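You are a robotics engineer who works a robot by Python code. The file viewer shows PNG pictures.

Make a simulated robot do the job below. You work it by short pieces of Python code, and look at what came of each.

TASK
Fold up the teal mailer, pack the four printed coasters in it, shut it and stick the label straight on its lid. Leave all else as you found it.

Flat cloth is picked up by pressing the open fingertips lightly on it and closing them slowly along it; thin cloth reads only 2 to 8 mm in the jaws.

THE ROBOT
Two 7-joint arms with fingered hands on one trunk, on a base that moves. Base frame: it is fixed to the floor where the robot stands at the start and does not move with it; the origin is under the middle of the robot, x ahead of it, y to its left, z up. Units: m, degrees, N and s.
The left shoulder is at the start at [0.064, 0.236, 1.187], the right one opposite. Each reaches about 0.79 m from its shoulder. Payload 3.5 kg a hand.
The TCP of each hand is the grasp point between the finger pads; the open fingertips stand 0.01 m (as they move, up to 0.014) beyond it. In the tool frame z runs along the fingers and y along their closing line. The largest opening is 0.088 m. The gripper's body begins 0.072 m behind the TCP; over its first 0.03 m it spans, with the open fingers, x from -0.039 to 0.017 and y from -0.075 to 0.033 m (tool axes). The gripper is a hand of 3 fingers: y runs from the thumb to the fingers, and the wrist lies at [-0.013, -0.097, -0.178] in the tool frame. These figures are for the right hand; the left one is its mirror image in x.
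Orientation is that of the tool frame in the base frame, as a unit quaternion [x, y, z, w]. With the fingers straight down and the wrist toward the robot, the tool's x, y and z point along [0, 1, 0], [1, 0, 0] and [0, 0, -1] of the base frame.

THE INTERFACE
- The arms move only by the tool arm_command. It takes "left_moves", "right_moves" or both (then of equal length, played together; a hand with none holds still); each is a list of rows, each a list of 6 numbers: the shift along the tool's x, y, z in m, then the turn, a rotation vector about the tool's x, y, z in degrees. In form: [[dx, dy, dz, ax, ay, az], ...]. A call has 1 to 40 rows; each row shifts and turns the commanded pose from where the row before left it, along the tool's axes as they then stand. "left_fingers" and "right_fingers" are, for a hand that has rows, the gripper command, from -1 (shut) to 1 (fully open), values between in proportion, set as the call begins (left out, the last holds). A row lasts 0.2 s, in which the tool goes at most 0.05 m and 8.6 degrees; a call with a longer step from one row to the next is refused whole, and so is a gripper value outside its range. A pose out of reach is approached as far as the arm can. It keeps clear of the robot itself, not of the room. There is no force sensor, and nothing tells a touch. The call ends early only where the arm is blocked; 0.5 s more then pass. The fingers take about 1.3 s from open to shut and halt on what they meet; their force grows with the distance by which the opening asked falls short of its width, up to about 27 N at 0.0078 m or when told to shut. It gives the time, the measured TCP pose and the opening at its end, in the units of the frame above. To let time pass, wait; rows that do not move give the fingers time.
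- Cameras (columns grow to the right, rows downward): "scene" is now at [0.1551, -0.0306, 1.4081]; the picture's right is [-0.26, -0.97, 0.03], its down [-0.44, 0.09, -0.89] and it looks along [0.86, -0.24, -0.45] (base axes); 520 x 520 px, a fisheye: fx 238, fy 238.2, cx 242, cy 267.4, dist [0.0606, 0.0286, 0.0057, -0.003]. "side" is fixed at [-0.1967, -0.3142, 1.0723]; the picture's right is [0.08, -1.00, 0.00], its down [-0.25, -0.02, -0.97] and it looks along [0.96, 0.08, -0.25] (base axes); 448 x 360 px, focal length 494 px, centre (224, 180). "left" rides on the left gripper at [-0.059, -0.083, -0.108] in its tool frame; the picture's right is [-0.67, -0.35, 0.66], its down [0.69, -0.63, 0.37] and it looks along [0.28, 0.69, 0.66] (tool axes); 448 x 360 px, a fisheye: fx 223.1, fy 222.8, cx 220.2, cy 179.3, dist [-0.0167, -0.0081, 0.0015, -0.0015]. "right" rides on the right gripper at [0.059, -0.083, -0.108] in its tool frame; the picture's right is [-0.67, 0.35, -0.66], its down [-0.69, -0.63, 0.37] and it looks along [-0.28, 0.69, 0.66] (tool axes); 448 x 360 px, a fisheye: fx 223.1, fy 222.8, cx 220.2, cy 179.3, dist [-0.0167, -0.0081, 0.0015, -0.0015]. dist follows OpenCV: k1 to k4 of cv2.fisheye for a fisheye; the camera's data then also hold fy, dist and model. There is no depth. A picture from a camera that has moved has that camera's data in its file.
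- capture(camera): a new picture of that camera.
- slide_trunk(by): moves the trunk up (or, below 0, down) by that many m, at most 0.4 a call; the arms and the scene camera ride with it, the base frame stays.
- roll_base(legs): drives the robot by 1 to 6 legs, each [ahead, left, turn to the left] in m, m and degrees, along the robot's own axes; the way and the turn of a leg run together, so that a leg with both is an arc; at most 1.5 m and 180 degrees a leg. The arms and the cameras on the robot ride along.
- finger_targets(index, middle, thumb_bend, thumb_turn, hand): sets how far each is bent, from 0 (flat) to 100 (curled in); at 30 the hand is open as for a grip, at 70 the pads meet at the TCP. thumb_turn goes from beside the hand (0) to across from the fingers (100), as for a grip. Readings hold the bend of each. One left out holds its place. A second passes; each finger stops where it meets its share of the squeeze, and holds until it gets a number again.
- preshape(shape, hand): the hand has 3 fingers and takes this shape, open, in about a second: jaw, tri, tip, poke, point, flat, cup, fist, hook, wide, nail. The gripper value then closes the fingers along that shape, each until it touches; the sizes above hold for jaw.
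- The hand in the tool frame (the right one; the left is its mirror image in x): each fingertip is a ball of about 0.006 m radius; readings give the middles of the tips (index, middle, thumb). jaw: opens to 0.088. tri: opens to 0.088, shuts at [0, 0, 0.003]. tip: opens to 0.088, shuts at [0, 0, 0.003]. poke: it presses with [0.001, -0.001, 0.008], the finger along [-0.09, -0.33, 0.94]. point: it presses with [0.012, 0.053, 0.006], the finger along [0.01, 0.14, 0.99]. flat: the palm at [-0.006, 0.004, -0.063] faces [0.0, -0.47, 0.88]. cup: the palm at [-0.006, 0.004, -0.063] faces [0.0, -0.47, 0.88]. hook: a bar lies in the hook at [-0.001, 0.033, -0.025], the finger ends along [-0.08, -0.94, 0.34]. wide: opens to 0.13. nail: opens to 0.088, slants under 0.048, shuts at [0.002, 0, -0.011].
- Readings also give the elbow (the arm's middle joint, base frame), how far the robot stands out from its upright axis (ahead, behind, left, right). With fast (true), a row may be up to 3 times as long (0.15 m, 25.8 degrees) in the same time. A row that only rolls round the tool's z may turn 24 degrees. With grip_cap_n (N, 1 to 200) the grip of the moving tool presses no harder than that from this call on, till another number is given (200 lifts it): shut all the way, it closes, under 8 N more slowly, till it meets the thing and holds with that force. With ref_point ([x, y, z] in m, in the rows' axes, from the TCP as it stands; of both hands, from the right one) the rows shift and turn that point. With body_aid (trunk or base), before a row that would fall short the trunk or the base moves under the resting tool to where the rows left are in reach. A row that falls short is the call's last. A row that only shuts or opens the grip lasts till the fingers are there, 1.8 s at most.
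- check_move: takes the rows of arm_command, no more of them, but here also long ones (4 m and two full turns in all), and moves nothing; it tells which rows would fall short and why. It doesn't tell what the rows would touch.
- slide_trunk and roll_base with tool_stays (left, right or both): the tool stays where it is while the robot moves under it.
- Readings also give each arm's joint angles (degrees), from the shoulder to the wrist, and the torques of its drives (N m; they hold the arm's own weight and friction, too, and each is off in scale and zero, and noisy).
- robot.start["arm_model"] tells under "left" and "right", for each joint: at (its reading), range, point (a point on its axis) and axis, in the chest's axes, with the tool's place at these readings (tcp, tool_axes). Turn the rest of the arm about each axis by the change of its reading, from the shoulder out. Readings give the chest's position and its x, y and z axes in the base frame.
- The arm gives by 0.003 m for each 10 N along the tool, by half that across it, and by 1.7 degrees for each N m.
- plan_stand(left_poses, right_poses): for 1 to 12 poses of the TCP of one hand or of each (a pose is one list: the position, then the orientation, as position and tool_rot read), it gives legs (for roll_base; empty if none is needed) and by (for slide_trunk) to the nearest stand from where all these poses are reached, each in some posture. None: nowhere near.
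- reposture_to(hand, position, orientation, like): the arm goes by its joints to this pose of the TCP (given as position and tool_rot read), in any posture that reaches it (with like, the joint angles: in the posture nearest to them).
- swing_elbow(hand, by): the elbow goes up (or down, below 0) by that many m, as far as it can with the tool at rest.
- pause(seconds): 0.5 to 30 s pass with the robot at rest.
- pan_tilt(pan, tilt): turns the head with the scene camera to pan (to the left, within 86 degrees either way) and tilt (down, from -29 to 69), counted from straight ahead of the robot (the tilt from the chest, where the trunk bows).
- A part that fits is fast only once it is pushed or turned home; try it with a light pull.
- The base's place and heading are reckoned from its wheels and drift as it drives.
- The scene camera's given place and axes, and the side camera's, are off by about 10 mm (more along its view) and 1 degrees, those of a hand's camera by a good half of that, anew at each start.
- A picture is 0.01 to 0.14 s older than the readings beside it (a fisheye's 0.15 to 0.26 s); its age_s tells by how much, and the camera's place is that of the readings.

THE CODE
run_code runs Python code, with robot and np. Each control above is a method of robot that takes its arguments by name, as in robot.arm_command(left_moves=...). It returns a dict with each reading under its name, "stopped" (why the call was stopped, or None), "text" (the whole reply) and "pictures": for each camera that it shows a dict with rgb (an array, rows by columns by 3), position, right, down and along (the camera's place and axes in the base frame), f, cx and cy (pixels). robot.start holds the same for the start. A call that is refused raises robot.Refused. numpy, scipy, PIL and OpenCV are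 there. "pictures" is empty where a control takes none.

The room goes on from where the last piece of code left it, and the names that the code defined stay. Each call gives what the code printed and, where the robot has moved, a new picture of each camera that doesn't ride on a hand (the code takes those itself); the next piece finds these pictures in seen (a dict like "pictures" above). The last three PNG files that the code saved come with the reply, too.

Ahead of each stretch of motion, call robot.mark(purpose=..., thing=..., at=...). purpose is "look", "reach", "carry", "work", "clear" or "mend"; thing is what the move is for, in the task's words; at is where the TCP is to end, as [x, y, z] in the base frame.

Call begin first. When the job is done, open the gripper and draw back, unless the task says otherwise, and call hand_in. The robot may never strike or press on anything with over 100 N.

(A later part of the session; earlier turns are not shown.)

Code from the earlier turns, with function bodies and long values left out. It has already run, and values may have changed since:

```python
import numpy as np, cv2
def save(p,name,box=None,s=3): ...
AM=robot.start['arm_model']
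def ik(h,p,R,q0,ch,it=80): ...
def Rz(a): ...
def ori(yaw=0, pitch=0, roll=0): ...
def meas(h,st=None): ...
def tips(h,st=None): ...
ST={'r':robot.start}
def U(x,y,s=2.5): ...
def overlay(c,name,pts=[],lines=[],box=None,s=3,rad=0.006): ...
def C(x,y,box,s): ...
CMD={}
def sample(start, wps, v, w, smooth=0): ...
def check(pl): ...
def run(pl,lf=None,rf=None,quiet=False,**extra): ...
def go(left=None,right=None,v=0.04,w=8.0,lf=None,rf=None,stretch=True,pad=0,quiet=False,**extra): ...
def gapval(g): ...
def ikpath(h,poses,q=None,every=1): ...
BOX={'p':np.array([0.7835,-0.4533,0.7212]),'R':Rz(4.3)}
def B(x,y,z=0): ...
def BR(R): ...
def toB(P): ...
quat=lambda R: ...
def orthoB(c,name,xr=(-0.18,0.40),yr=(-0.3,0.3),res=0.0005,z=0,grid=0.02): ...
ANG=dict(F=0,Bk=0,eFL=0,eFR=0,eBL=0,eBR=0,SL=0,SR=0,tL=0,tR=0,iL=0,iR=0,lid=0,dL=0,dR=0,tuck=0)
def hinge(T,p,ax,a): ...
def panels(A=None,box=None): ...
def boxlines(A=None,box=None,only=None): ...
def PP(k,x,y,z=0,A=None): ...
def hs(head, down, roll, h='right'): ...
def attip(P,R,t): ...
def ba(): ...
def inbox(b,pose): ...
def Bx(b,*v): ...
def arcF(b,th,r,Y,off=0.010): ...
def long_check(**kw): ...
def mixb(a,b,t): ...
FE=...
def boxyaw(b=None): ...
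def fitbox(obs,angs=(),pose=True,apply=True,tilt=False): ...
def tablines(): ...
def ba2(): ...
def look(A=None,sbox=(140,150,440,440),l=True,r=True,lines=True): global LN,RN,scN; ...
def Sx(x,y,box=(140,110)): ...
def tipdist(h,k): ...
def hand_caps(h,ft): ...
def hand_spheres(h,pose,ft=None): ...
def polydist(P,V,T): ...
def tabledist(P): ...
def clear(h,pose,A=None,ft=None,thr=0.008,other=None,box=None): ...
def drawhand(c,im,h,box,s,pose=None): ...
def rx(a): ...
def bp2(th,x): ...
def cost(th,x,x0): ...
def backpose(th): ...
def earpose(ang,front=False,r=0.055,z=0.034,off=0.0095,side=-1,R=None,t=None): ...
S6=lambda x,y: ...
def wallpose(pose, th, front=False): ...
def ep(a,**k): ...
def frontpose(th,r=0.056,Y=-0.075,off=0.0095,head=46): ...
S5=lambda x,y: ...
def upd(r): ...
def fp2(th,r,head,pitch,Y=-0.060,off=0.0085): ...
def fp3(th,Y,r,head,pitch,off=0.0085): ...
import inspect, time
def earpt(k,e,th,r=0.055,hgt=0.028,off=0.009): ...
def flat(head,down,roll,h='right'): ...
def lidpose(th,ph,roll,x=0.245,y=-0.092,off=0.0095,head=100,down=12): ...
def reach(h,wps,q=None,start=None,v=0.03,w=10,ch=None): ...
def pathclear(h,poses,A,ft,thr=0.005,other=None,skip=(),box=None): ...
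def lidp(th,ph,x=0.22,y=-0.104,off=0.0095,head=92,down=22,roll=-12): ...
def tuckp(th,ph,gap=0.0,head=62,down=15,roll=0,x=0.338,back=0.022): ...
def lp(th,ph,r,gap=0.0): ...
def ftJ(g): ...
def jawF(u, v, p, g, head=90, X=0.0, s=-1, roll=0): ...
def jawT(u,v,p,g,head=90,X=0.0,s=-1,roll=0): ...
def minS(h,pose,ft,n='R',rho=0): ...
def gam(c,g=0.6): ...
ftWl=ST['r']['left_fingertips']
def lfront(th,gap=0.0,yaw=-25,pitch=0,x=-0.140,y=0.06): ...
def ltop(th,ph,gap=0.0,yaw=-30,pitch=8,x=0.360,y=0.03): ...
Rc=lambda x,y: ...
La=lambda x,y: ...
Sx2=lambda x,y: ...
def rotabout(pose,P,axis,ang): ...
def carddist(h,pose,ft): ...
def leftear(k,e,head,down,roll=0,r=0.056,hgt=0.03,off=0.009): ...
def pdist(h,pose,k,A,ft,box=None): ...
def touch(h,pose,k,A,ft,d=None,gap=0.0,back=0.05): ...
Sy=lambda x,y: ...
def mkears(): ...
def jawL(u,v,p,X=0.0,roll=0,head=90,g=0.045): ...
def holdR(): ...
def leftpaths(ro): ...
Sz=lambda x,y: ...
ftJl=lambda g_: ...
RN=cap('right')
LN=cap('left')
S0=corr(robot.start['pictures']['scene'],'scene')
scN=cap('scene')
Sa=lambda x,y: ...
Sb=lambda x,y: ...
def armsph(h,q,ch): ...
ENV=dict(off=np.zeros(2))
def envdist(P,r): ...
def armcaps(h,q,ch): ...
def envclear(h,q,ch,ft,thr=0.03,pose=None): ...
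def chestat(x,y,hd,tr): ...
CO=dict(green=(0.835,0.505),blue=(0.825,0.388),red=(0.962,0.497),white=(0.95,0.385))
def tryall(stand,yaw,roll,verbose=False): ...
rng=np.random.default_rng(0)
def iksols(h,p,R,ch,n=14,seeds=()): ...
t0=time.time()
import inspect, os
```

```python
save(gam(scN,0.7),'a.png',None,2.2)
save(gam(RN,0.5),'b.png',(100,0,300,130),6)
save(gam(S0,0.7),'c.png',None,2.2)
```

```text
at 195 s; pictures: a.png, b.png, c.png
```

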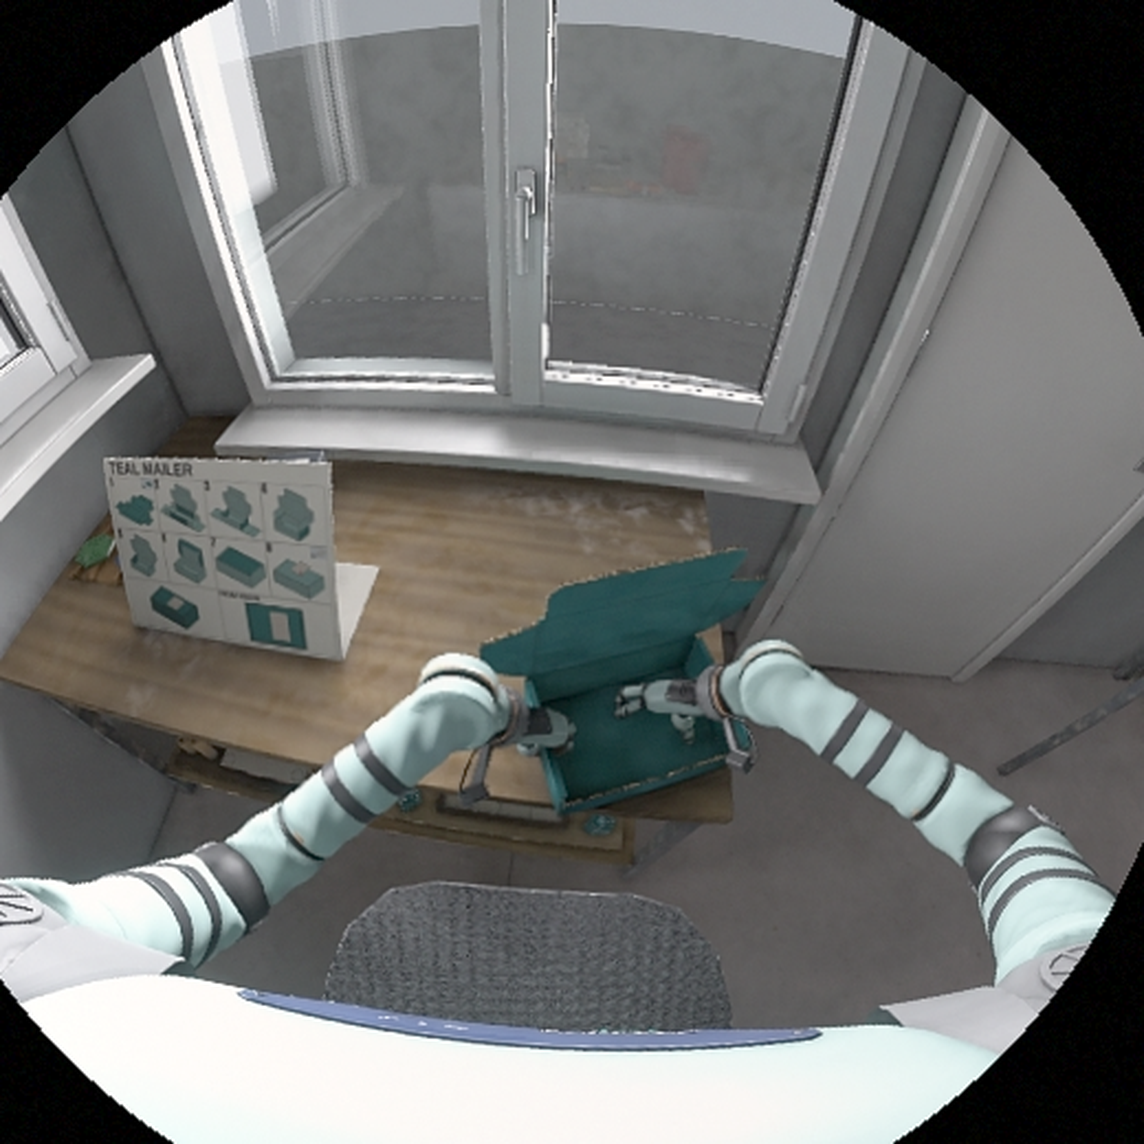

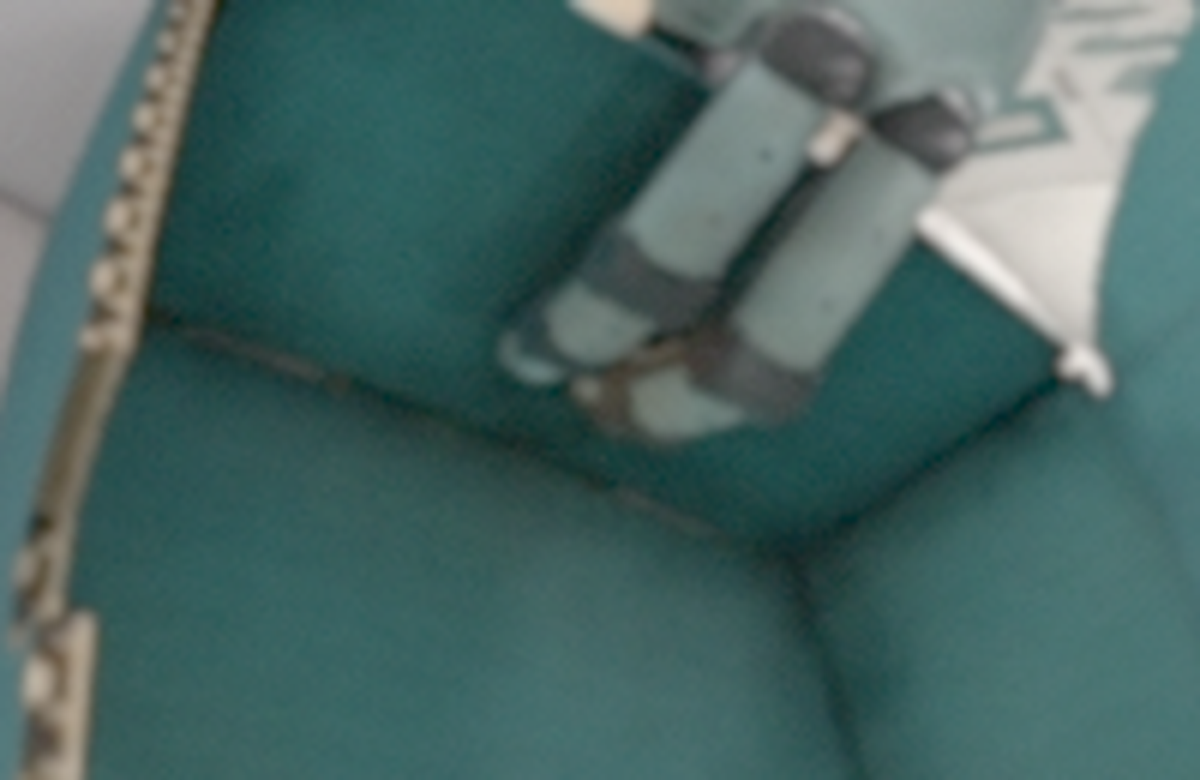

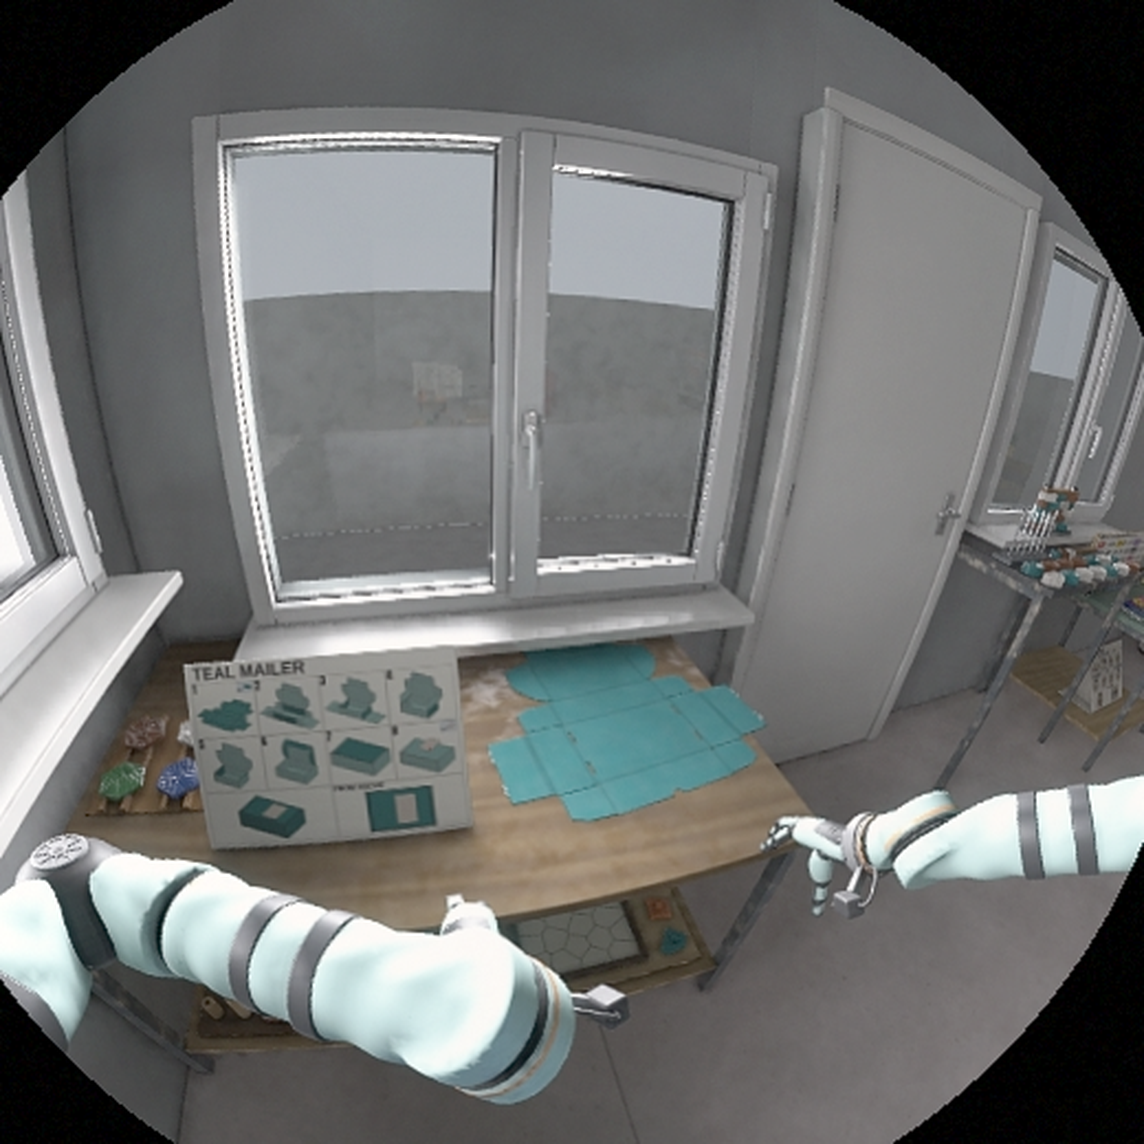

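```python
print(AM['left']['range'])
print(ftWl, CO)
for st in [(0.24,0.05,-3,-0.13),(0.25,0.0,-3,-0.13),(0.25,0.05,-15,-0.13)]:
  ch=chestat(*st)
  for by in (-0.36,-0.31):
    bx={'p':np.array([0.595,by,0.7222]),'R':Rz(-3)}
    for yaw,roll in [(-30,-25),(-50,-25),(-40,0),(-60,0),(-80,0),(-70,15)]:
        p=bx['p']+[0,0,0.008]; R=ori(yaw,0,roll)
        s=iksols('left',p,R,ch,n=6)
        ft=np.array([[-.005,.056,0],[.009,.057,0],[0,-.056,0]])
        print(st,by,yaw,roll,len(s),[np.round(x[0] if isinstance(x,tuple) else x).astype(int).tolist() for x in s[:1]],clear('left',(p,R),None,ft,0.012,box=bx) if st[1]==0.05 and st[2]==-3 and by==-0.36 else '')
```

```text
[[-66.0, 170.0], [-23.0, 147.0], [-147.0, 147.0], [2.0, 144.0], [-164.0, 164.0], [-164.0, 164.0], [-172.0, 172.0]]
[[-0.0055, 0.0656, -0.0072], [0.0095, 0.0657, -0.0074], [0.0, -0.0668, -0.009]] {'green': (0.835, 0.505), 'blue': (0.825, 0.388), 'red': (0.962, 0.497), 'white': (0.95, 0.385)}
(0.24, 0.05, -3, -0.13) -0.36 -30 -25 0 [] {'base:f': -2, 'base:th': 2, 'table:f': 1, 'table:th': 5}
(0.24, 0.05, -3, -0.13) -0.36 -50 -25 0 [] {'base:f': -2, 'base:th': 2, 'table:f': 1, 'table:th': 5}
(0.24, 0.05, -3, -0.13) -0.36 -40 0 0 [] {'base:f': 2, 'base:th': 2, 'table:f': 5, 'table:th': 5}
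(0.24, 0.05, -3, -0.13) -0.36 -60 0 0 [] {'base:f': 2, 'base:th': 2, 'table:f': 5, 'table:th': 5}
(0.24, 0.05, -3, -0.13) -0.36 -80 0 0 [] {'base:f': 2, 'base:th': 2, 'table:f': 5, 'table:th': 5}
(0.24, 0.05, -3, -0.13) -0.36 -70 15 0 [] {'base:f': 1, 'base:th': 2, 'table:f': 4, 'table:th': 5}
(0.24, 0.05, -3, -0.13) -0.31 -30 -25 5 [[94, -13, -85, 65, -159, 59, -99]] 
(0.24, 0.05, -3, -0.13) -0.31 -50 -25 6 [[92, -12, -81, 59, -136, 45, -131]] 
(0.24, 0.05, -3, -0.13) -0.31 -40 0 0 [] 
(0.24, 0.05, -3, -0.13) -0.31 -60 0 5 [[97, -20, -79, 53, 65, -63, 63]] 
(0.24, 0.05, -3, -0.13) -0.31 -80 0 4 [[114, -18, -101, 50, -95, 35, -169]] 
(0.24, 0.05, -3, -0.13) -0.31 -70 15 1 [[105, -23, -89, 52, -146, 61, -154]] 
(0.25, 0.0, -3, -0.13) -0.36 -30 -25 5 [[71, -19, -64, 66, 37, -73, 95]] 
(0.25, 0.0, -3, -0.13) -0.36 -50 -25 5 [[93, -11, -82, 61, -137, 45, -128]] 
(0.25, 0.0, -3, -0.13) -0.36 -40 0 0 [] 
(0.25, 0.0, -3, -0.13) -0.36 -60 0 5 [[108, -20, -92, 55, -134, 54, -138]] 
(0.25, 0.0, -3, -0.13) -0.36 -80 0 2 [[116, -19, -103, 52, 102, -33, 32]] 
(0.25, 0.0, -3, -0.13) -0.36 -70 15 0 [] 
(0.25, 0.0, -3, -0.13) -0.31 -30 -25 5 [[51, -18, -54, 81, 29, -84, 82]] 
(0.25, 0.0, -3, -0.13) -0.31 -50 -25 4 [[87, -1, -80, 78, -147, 53, -126]] 
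(0.25, 0.0, -3, -0.13) -0.31 -40 0 6 [[66, -23, -60, 71, 36, -99, 80]] 
(0.25, 0.0, -3, -0.13) -0.31 -60 0 3 [[63, -20, -56, 73, 40, -89, 52]] 
(0.25, 0.0, -3, -0.13) -0.31 -80 0 4 [[66, -17, -54, 71, 54, -82, 27]] 
(0.25, 0.0, -3, -0.13) -0.31 -70 15 3 [[68, -20, -63, 73, 38, -90, 46]] 
(0.25, 0.05, -15, -0.13) -0.36 -30 -25 4 [[99, -8, -90, 65, -157, 60, -87]] 
(0.25, 0.05, -15, -0.13) -0.36 -50 -25 6 [[84, -7, -70, 61, -152, 55, -131]] 
(0.25, 0.05, -15, -0.13) -0.36 -40 0 5 [[91, -23, -69, 46, 52, -82, 91]] 
(0.25, 0.05, -15, -0.13) -0.36 -60 0 4 [[125, -19, -119, 52, 99, -35, 77]] 
(0.25, 0.05, -15, -0.13) -0.36 -80 0 6 [[82, -18, -56, 51, 57, -68, 31]] 
(0.25, 0.05, -15, -0.13) -0.36 -70 15 2 [[86, -22, -64, 49, 44, -77, 53]] 
(0.25, 0.05, -15, -0.13) -0.31 -30 -25 6 [[49, -18, -46, 81, 22, -86, 84]] 
(0.25, 0.05, -15, -0.13) -0.31 -50 -25 2 [[78, 2, -70, 79, 54, -62, 85]] 
(0.25, 0.05, -15, -0.13) -0.31 -40 0 4 [[71, -17, -58, 68, 38, -100, 88]] 
(0.25, 0.05, -15, -0.13) -0.31 -60 0 4 [[98, -3, -86, 73, -154, 69, -133]] 
(0.25, 0.05, -15, -0.13) -0.31 -80 0 4 [[86, -2, -72, 72, 65, -66, 48]] 
(0.25, 0.05, -15, -0.13) -0.31 -70 15 3 [[89, -8, -77, 71, 55, -83, 69]]
at 195 s; pictures: none, as the robot has not moved
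```

```python
print(CMD['left'][0], meas('left')[0], CMD['right'][0])
pl0,Rl0=CMD['left']; zl=meas('left')[0][2]+0.0005
pr0,Rr0=CMD['right']
def Lp(x,y,dy): return (np.array([x,y,zl]),Rz(dy)@Rl0)
Lw=[Lp(0.575,-0.365,-10),Lp(0.603,-0.31,-16),Lp(0.611,-0.245,-19),Lp(0.602,-0.178,-20)]
Rw=[(pr0+[-0.003,-0.003,0.06],Rr0),(pr0+[-0.02,-0.02,0.125],Rr0),(np.array([0.47,-0.68,0.91]),ori(50,0)),(np.array([0.35,-0.78,0.95]),ori(35,0))]
f,T=sample(CMD['right'],Rw,0.045,8); n=int(np.ceil(T)); Rp=[f(T*(i+1)/n) for i in range(n)]
f,T=sample((np.array([pl0[0],pl0[1],zl]),Rl0),Lw,0.028,5); m=int(np.ceil(T)); sm=lambda u: 0.5*u+0.5*(3*u*u-2*u**3)
Lps=[(np.array([pl0[0],pl0[1],zl]),Rl0)]*3+[f(T*sm((i+1)/m)) for i in range(m)]
Rp+= [Rp[-1]]*(len(Lps)-len(Rp))
print(n,m,len(Lps))
for p in Rp[:6]: print(p[0].round(3),clear('right',p,None,None,0.015))
print([round(carddist('left',p,None),3) if not isinstance(carddist('left',p,None),(tuple,dict)) else carddist('left',p,None) for p in Lps[-4:]])
PL={'left':Lps,'right':Rp}
check(PL)
q=ikpath('right',Rp,every=4); q=ikpath('left',Lps,every=4)
```

```text
[ 0.5391 -0.4161  0.7455] [ 0.5365 -0.4141  0.7487] [ 0.591  -0.5663  0.7232]
10 10 13
[ 0.589 -0.568  0.767] {}
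[ 0.581 -0.576  0.81 ] {}
[ 0.569 -0.588  0.849] {}
[ 0.539 -0.616  0.868] {}
[ 0.51  -0.643  0.886] {}
[ 0.48  -0.67   0.904] {}
[107, 100, 90, 81]
right hand would fall short: row 8, 9, 10 (row 8: joint 1, 4 at its end (1 is at the shoulder); short by 0.032 m and 3.0 degrees; the last pose is in reach with the trunk moved by 0.05 m; with body_aid the robot looks for a place from which the rows are in reach)
left fingertips at the last pose, as now bent (base frame): [[0.596, -0.192, 0.746], [0.61, -0.194, 0.748], [0.601, -0.177, 0.748]]
right fingertips at the last pose, as now bent (base frame): [[0.387, -0.748, 0.948], [0.396, -0.759, 0.947], [0.308, -0.81, 0.949]]
[ 0.589 -0.568  0.767] [ 30  48 -46 104  80 -61  -7] 0.0 0.0 elbow [ 0.36 -0.86  0.99]
[ 0.51  -0.643  0.886] [ 16  77 -30 135  83 -57  13] 0.0 0.0 elbow [ 0.29 -0.95  1.1 ]
[ 0.383 -0.753  0.939] [-66  81  50 142  98 -30 -12] 0.087 12.7 elbow [ 0.11 -0.94  1.22]
[ 0.35 -0.78  0.95] [-66  67  54 142 112 -37 -26] 0.1 15.9 elbow [ 0.05 -0.92  1.19]
[ 0.539 -0.416  0.749] [ 20  13 -39 103  54 -88   0] 0.0 0.0 elbow [ 0.31 -0.14  0.89]
[ 0.562 -0.384  0.749] [ 23  18 -36 100  65 -86  -9] 0.0 0.0 elbow [ 0.33 -0.11  0.9 ]
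[ 0.607 -0.274  0.749] [ 27  31 -29  91  88 -87 -34] 0.0 0.0 elbow [ 0.36 -0.05  0.94]
[ 0.602 -0.178  0.749] [ 23  41 -23  89  99 -89 -47] 0.0 0.0 elbow [ 0.33 -0.    0.96]
at 195 s; pictures: scene, side
```

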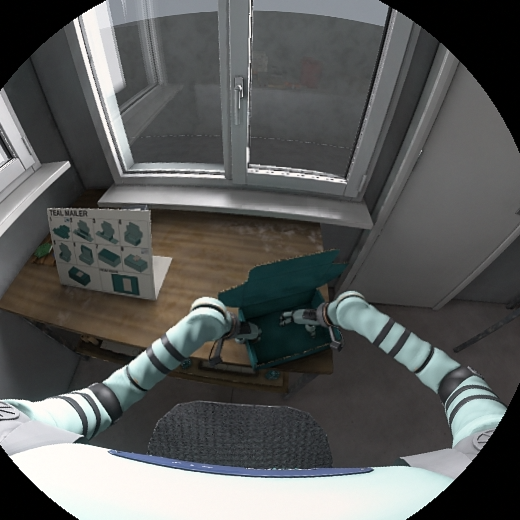

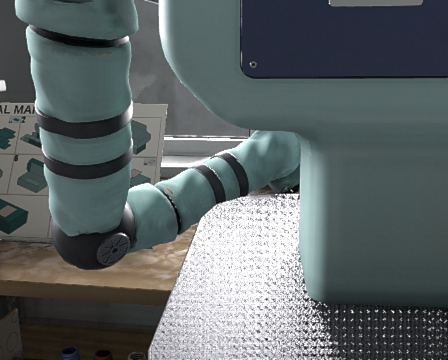

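```python
Rw=[(pr0+[-0.003,-0.003,0.06],Rr0),(pr0+[-0.02,-0.02,0.115],Rr0),(np.array([0.47,-0.70,0.84]),ori(45,0)),(np.array([0.32,-0.82,0.79]),ori(15,0))]
f,T=sample(CMD['right'],Rw,0.045,8); n=int(np.ceil(T)); Rp=[f(T*(i+1)/n) for i in range(n)]
Rp+= [Rp[-1]]*(len(Lps)-len(Rp)); print(n,len(Rp))
for p in Rp[:8]: print(p[0].round(3),clear('right',p,None,None,0.02))
PL={'left':Lps,'right':Rp}
r=check(PL); q=ikpath('right',Rp,every=4)
```

```text
11 13
[ 0.589 -0.568  0.766] {}
[ 0.581 -0.576  0.807] {}
[ 0.566 -0.592  0.838] {}
[ 0.537 -0.624  0.839] {}
[ 0.509 -0.656  0.839] {}
[ 0.48  -0.688  0.84 ] {}
[ 0.449 -0.717  0.833] {}
[ 0.417 -0.742  0.822] {}
every row is in reach
left fingertips at the last pose, as now bent (base frame): [[0.596, -0.192, 0.746], [0.61, -0.194, 0.748], [0.601, -0.177, 0.748]]
right fingertips at the last pose, as now bent (base frame): [[0.366, -0.803, 0.788], [0.371, -0.816, 0.787], [0.271, -0.834, 0.789]]
[ 0.589 -0.568  0.766] [ 30  48 -46 103  80 -61  -7] 0.0 0.0 elbow [ 0.36 -0.86  0.99]
[ 0.509 -0.656  0.839] [ 10  73 -31 130  75 -53  11] 0.0 0.0 elbow [ 0.27 -0.94  1.07]
[ 0.385 -0.768  0.812] [-49  76   2 136  43 -26  24] 0.0 0.0 elbow [ 0.1  -0.94  1.15]
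[ 0.32 -0.82  0.79] [-64  60  10 131  51 -19   5] 0.0 0.0 elbow [ 0.01 -0.89  1.15]
at 195 s; pictures: scene, side
```

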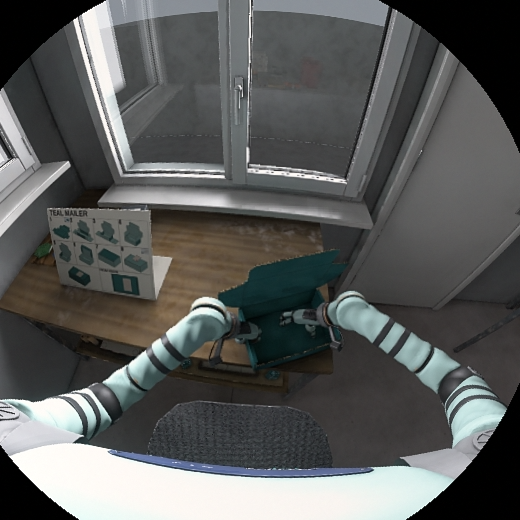

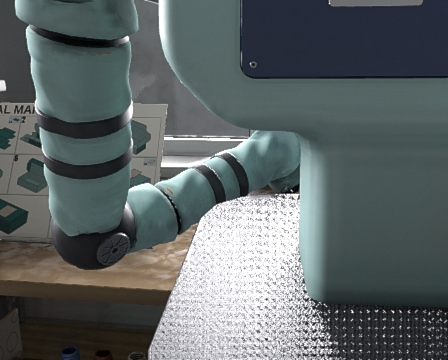

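```python
robot.mark(purpose='carry',thing='teal mailer',at=[0.602,-0.178,float(zl)])
run(PL)
BOX['R']=Rz(-5); BOX['p']=meas('left')[0]-BOX['R']@np.array([0,0.12,0]); BOX['p'][2]=0.7222
look(sbox=(100,150,400,440),r=False)
```

```text
left t=198.8 p [ 0.6042 -0.1776  0.75  ] err mm [2.2 0.4 0.8] rot [-0.6 -0.1  0.2] gap 0.0121 bend [62.0, 60.0, 70.0, 100.0] q [22, 40, -21, 90, 99, -91, -46]
right t=198.8 p [ 0.3219 -0.8223  0.7913] err mm [ 1.9 -2.3  1.3] rot [-0.1  0.1  0.5] gap 0.0867 bend [31.0, 30.0, 29.0, 97.0] q [-66, 65, 10, 131, 41, -16, 16]
at 199 s; pictures: scene, side, a.png, b.png
```

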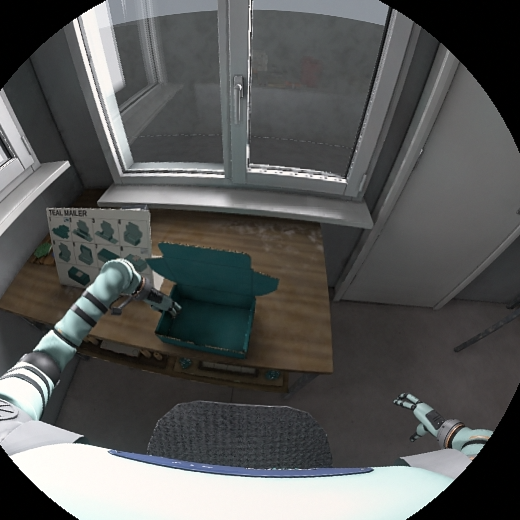

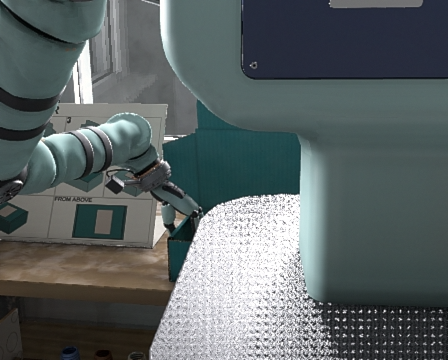

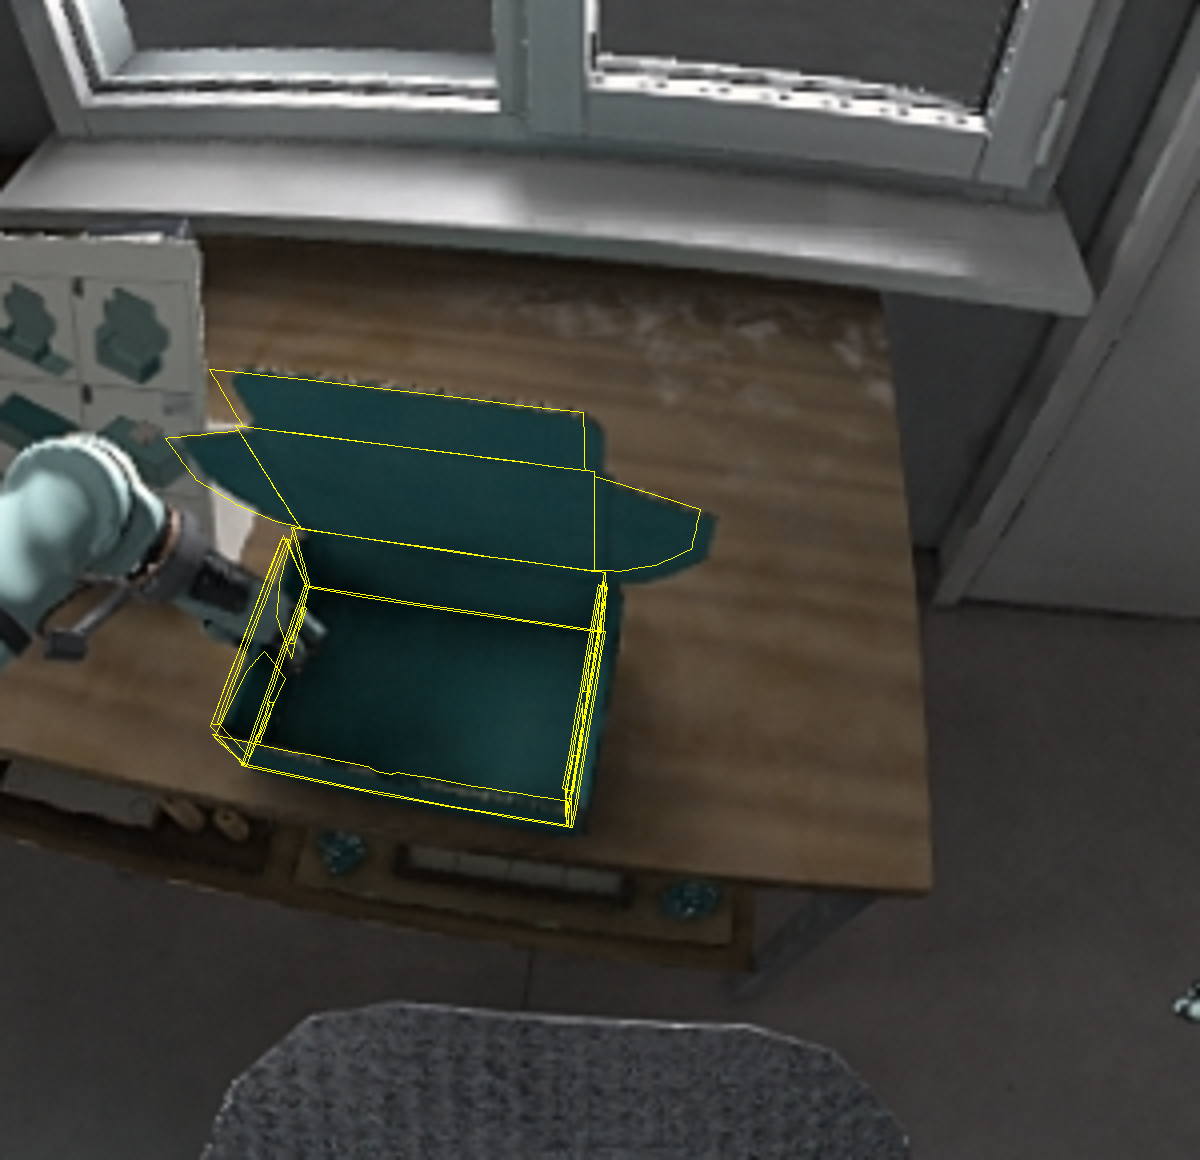

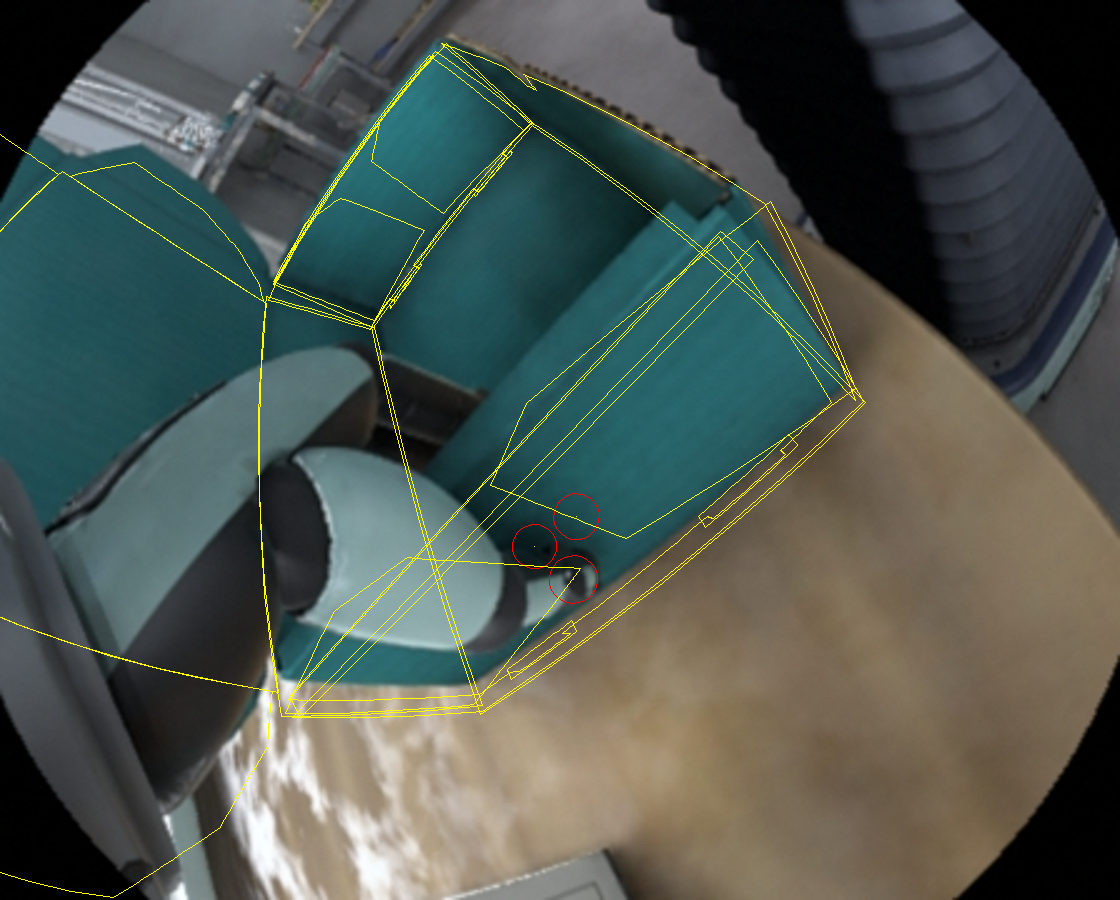

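```python
robot.mark(purpose='clear',thing='teal mailer',at=[0.602,-0.18,0.76])
p,R=CMD['left']
go(left=[(p+[0,-0.003,0.004],R)],lf=gapval(0.045),pad=2)
BOX['p']=np.array([0.589,-0.307,0.7222]); BOX['R']=Rz(-4)
look(sbox=(130,220,300,380),r=False,lines=False)
```

```text
left t=200.5 p [ 0.6021 -0.1808  0.7528] err mm [ 0.1  0.2 -0.4] rot [-0.5  0.   0.2] gap 0.0457 bend [49.0, 49.0, 49.0, 100.0] q [22, 39, -20, 91, 99, -92, -45]
at 201 s; pictures: scene, side, a.png, b.png
```

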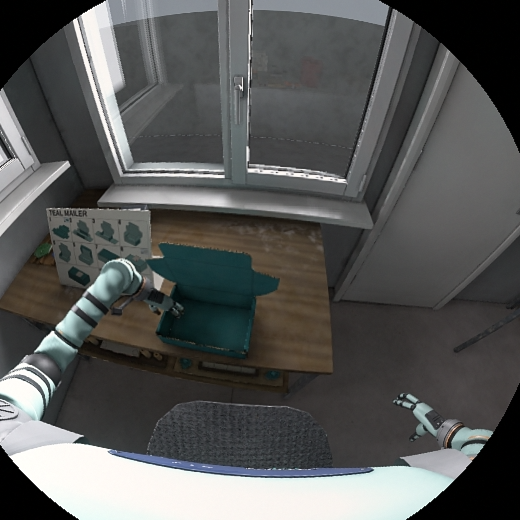

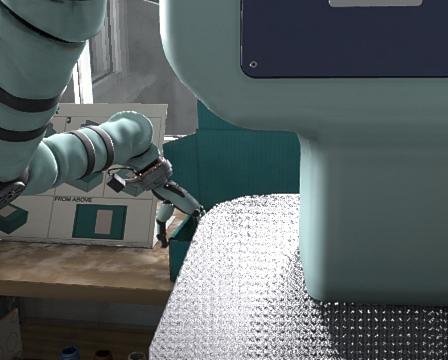

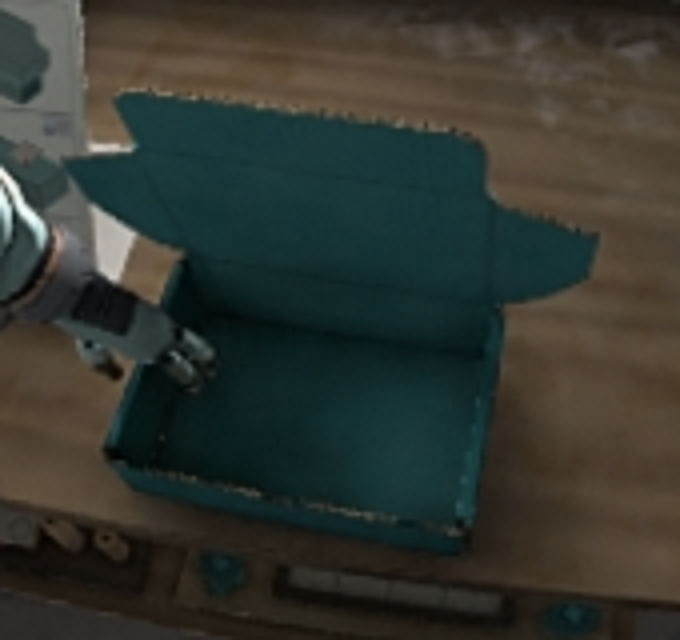

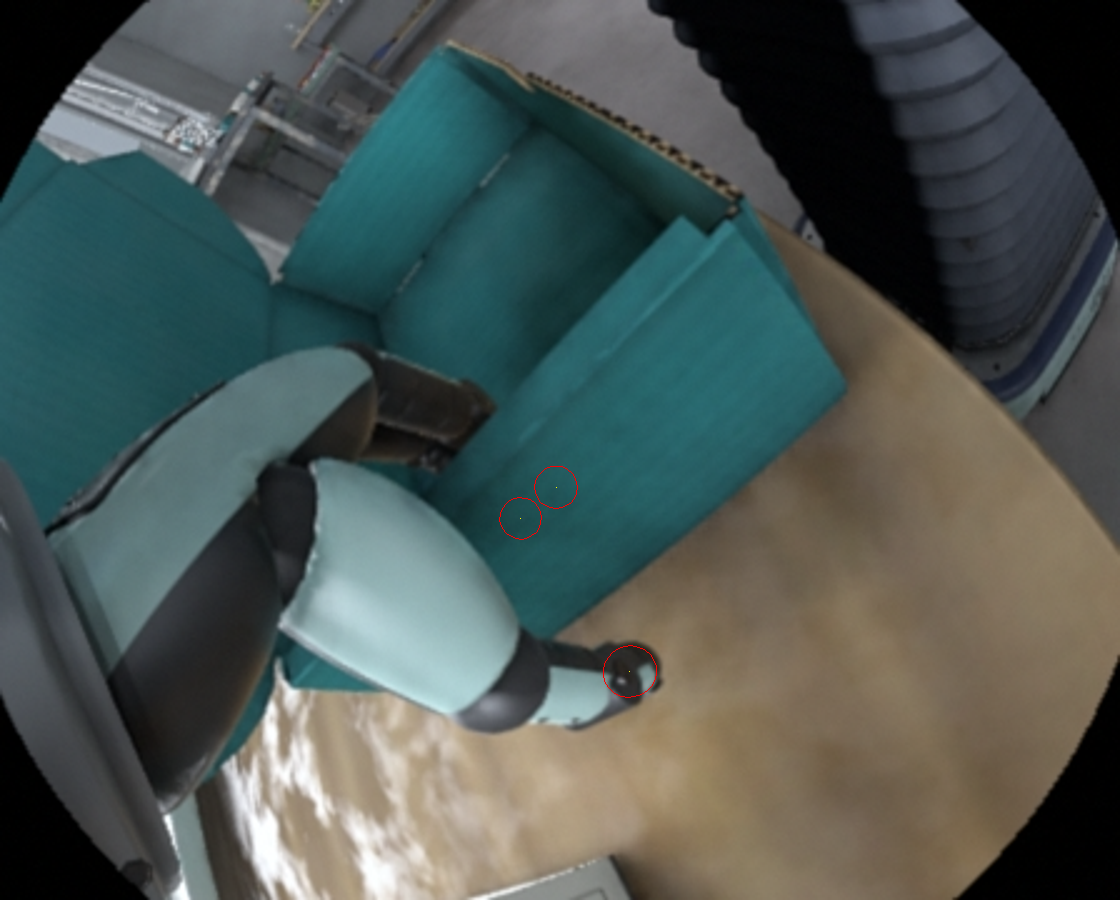

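```python
print(FE.keys())
bx=(145,235,285,365)
save(gam(scN,0.5),'a.png',bx,8)
overlay(dict(scN,rgb=gam(scN,0.5)['rgb'] if isinstance(gam(scN,0.5),dict) else gam(scN,0.5)),'b.png',tips('left'),boxlines(),bx,8)
print({k:v for k,v in FE.items()})
```

```text
dict_keys(['sRn', 'sRf', 'sLn', 'sLf', 'bRn', 'bRf', 'bLn', 'bLf', 'notch', 'FR', 'FL', 'eLn', 'eRn', 'eLf', 'eRf', 'iRn', 'iRf', 'iLn', 'iLf', 'tuL', 'tuR', 'liL', 'liR', 'hL', 'hR', 'dR1', 'dL1', 'dR0', 'dL0', 'eRfb', 'eLfb', 'eRnb', 'eLnb'])
{'sRn': ('base', -0.0425, -0.117), 'sRf': ('base', 0.0425, -0.117), 'sLn': ('base', -0.0425, 0.117), 'sLf': ('base', 0.0425, 0.117), 'bRn': ('base', -0.081, -0.121), 'bRf': ('base', 0.081, -0.121), 'bLn': ('base', -0.081, 0.121), 'bLf': ('base', 0.081, 0.121), 'notch': ('F', -0.1425, 0), 'FR': ('F', -0.1528, -0.1205), 'FL': ('F', -0.1528, 0.1205), 'eLn': ('eFL', -0.135, 0.1937), 'eRn': ('eFR', -0.135, -0.1937), 'eLf': ('eBL', 0.135, 0.1937), 'eRf': ('eBR', 0.135, -0.1937), 'iRn': ('iR', -0.073, -0.273), 'iRf': ('iR', 0.073, -0.273), 'iLn': ('iL', -0.073, 0.273), 'iLf': ('iL', 0.073, 0.273), 'tuL': ('tuck', 0.368, 0.107), 'tuR': ('tuck', 0.368, -0.107), 'liL': ('lid', 0.305, 0.11), 'liR': ('lid', 0.309, -0.109), 'hL': ('Bk', 0.1528, 0.1205), 'hR': ('Bk', 0.1528, -0.1205), 'dR1': ('dR', 0.283, -0.177), 'dL1': ('dL', 0.283, 0.177), 'dR0': ('dR', 0.214, -0.177), 'dL0': ('dL', 0.214, 0.177), 'eRfb': ('eBR', 0.082, -0.1937), 'eLfb': ('eBL', 0.082, 0.1937), 'eRnb': ('eFR', -0.082, -0.1937), 'eLnb': ('eFL', -0.082, 0.1937)}
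at 201 s; pictures: a.png, b.png
```

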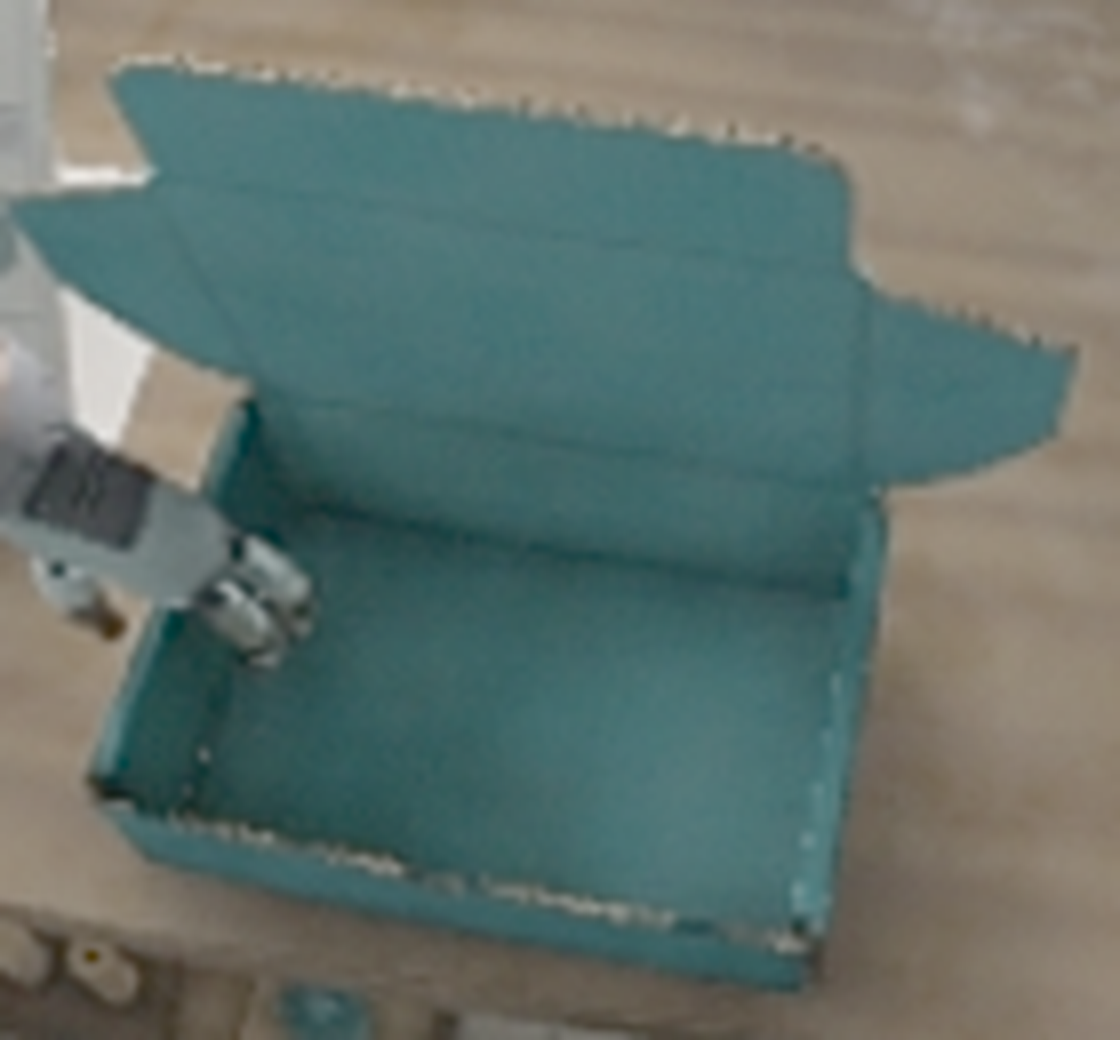

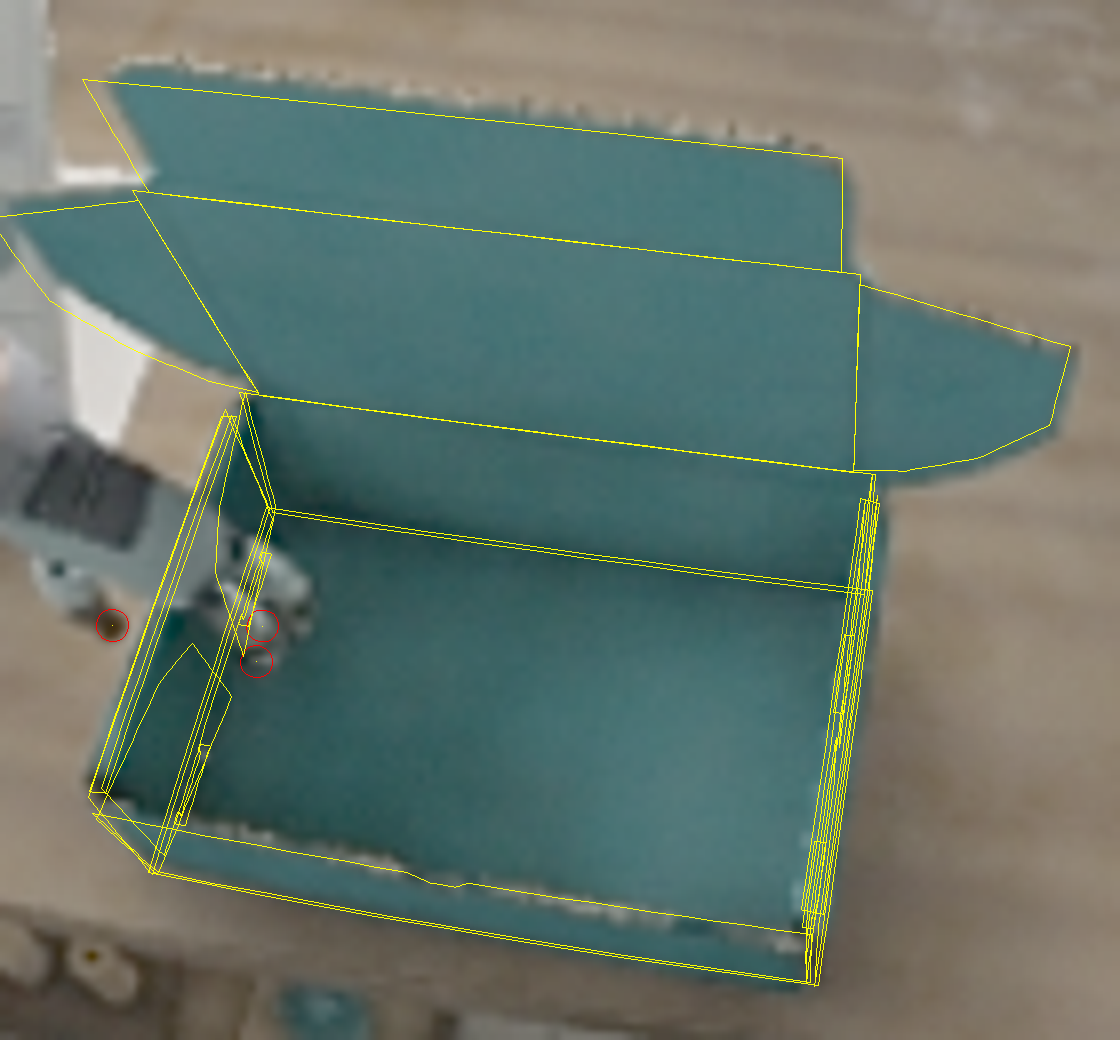

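```python
bx=(145,235,285,365)
obs=[(scN,'FR',C(812,948,bx,8)),(scN,'FL',C(95,795,bx,8)),(scN,'bRn',C(808,992,bx,8)),(scN,'bLn',C(150,860,bx,8)),(scN,'hR',C(880,490,bx,8)),(scN,'hL',C(250,385,bx,8)),(scN,'liR',C(862,272,bx,8)),(scN,'liL',C(160,185,bx,8)),(scN,'dR1',C(1075,352,bx,8)),(scN,'dL1',C(12,203,bx,8)),(LN,'bLn',U(847,385)),(LN,'FL',U(742,195)),(LN,'FR',U(450,42))]
print(fitbox(obs,('F','Bk','lid')))
print(BOX['p'],boxyaw(),ANG)
print(ENV)
print({k:v for k,v in ST['r'].items() if k not in('pictures','text')})
```

```text
pose [ 0.5905 -0.3078 -6.0036] {'F': np.float64(83.5), 'Bk': np.float64(84.4), 'lid': np.float64(15.2)} res [-1.2 -0.2 -0.6  0.7 -0.6  0.4  0.3  0.3  0.5 -0.3  0.2  0.2 -0.7  0.6 -0.9 -0.4  0.9 -0.1 -2.5 -1.6 -2.  -1.4  0.3  0.6 -1.  -0.7]
None
[ 0.5905 -0.3078  0.7222] -6.003640138689892 {'F': np.float64(83.49292582207812), 'Bk': np.float64(84.3994790749579), 'eFL': np.float64(97.48198274496686), 'eFR': 90, 'eBL': np.float64(98.10676908416556), 'eBR': 90, 'SL': np.float64(88.66727303283514), 'SR': 90, 'tL': 75, 'tR': 75, 'iL': 105, 'iR': 105, 'lid': np.float64(15.225156172722205), 'dL': 0, 'dR': 0, 'tuck': 0}
{'off': array([0., 0.])}
{'stopped': None, 'time': 200.5, 'left_position': [0.6021, -0.1808, 0.7528], 'left_tool_rot': [0.999, -0.008, 0.035, -0.039], 'left_finger_gap': 0.0457, 'left_shape': 'jaw', 'left_bend': [49.0, 49.0, 49.0, 100.0], 'left_fingertips': [[-0.0051, 0.0288, 0.0039], [0.0087, 0.0284, 0.0021], [0.0001, -0.029, 0.0028]], 'left_joint angles': [22.1, 39.3, -20.5, 90.7, 98.9, -92.2, -45.3], 'left_joint torques': [8.7, 6.05, 3.03, 3.22, 0.35, 0.36, 0.01], 'left_elbow': [0.3302, -0.008, 0.9505], 'right_position': [0.322, -0.822, 0.7915], 'right_tool_rot': [0.605, 0.796, -0.001, 0.0], 'right_finger_gap': 0.0867, 'right_shape': 'jaw',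 'right_bend': [31.0, 30.0, 29.0, 97.0], 'right_fingertips': [[0.0048, 0.0488, 0.0024], [-0.011, 0.0503, 0.0035], [0.0002, -0.0505, 0.0004]], 'right_joint angles': [-65.6, 64.6, 9.3, 130.9, 41.1, -15.6, 15.6], 'right_joint torques': [-3.71, 3.74, 2.76, 1.66, -0.01, 0.12, -0.01], 'right_elbow': [0.0291, -0.9032, 1.1682], "left joints allow a turn about the tool's z of": [200.0, -120.0], 'trunk travel left (down, up)': [-0.253, 0.202], 'robot x, y, heading': [0.175, -0.421, 0.4], 'stands out': [0.488, 0.248, 0.489, 0.556], 'chest position': [0.179, -0.4212, 1.1768], 'chest axes': [[0.994, 0.0051, -0.1088], [-0.0051, 1.0, 0.0004], [0.1088, 0.0001, 0.9941]], 'head pan, tilt': [5.0, 45.0]}
at 201 s; pictures: none, as the robot has not moved
```

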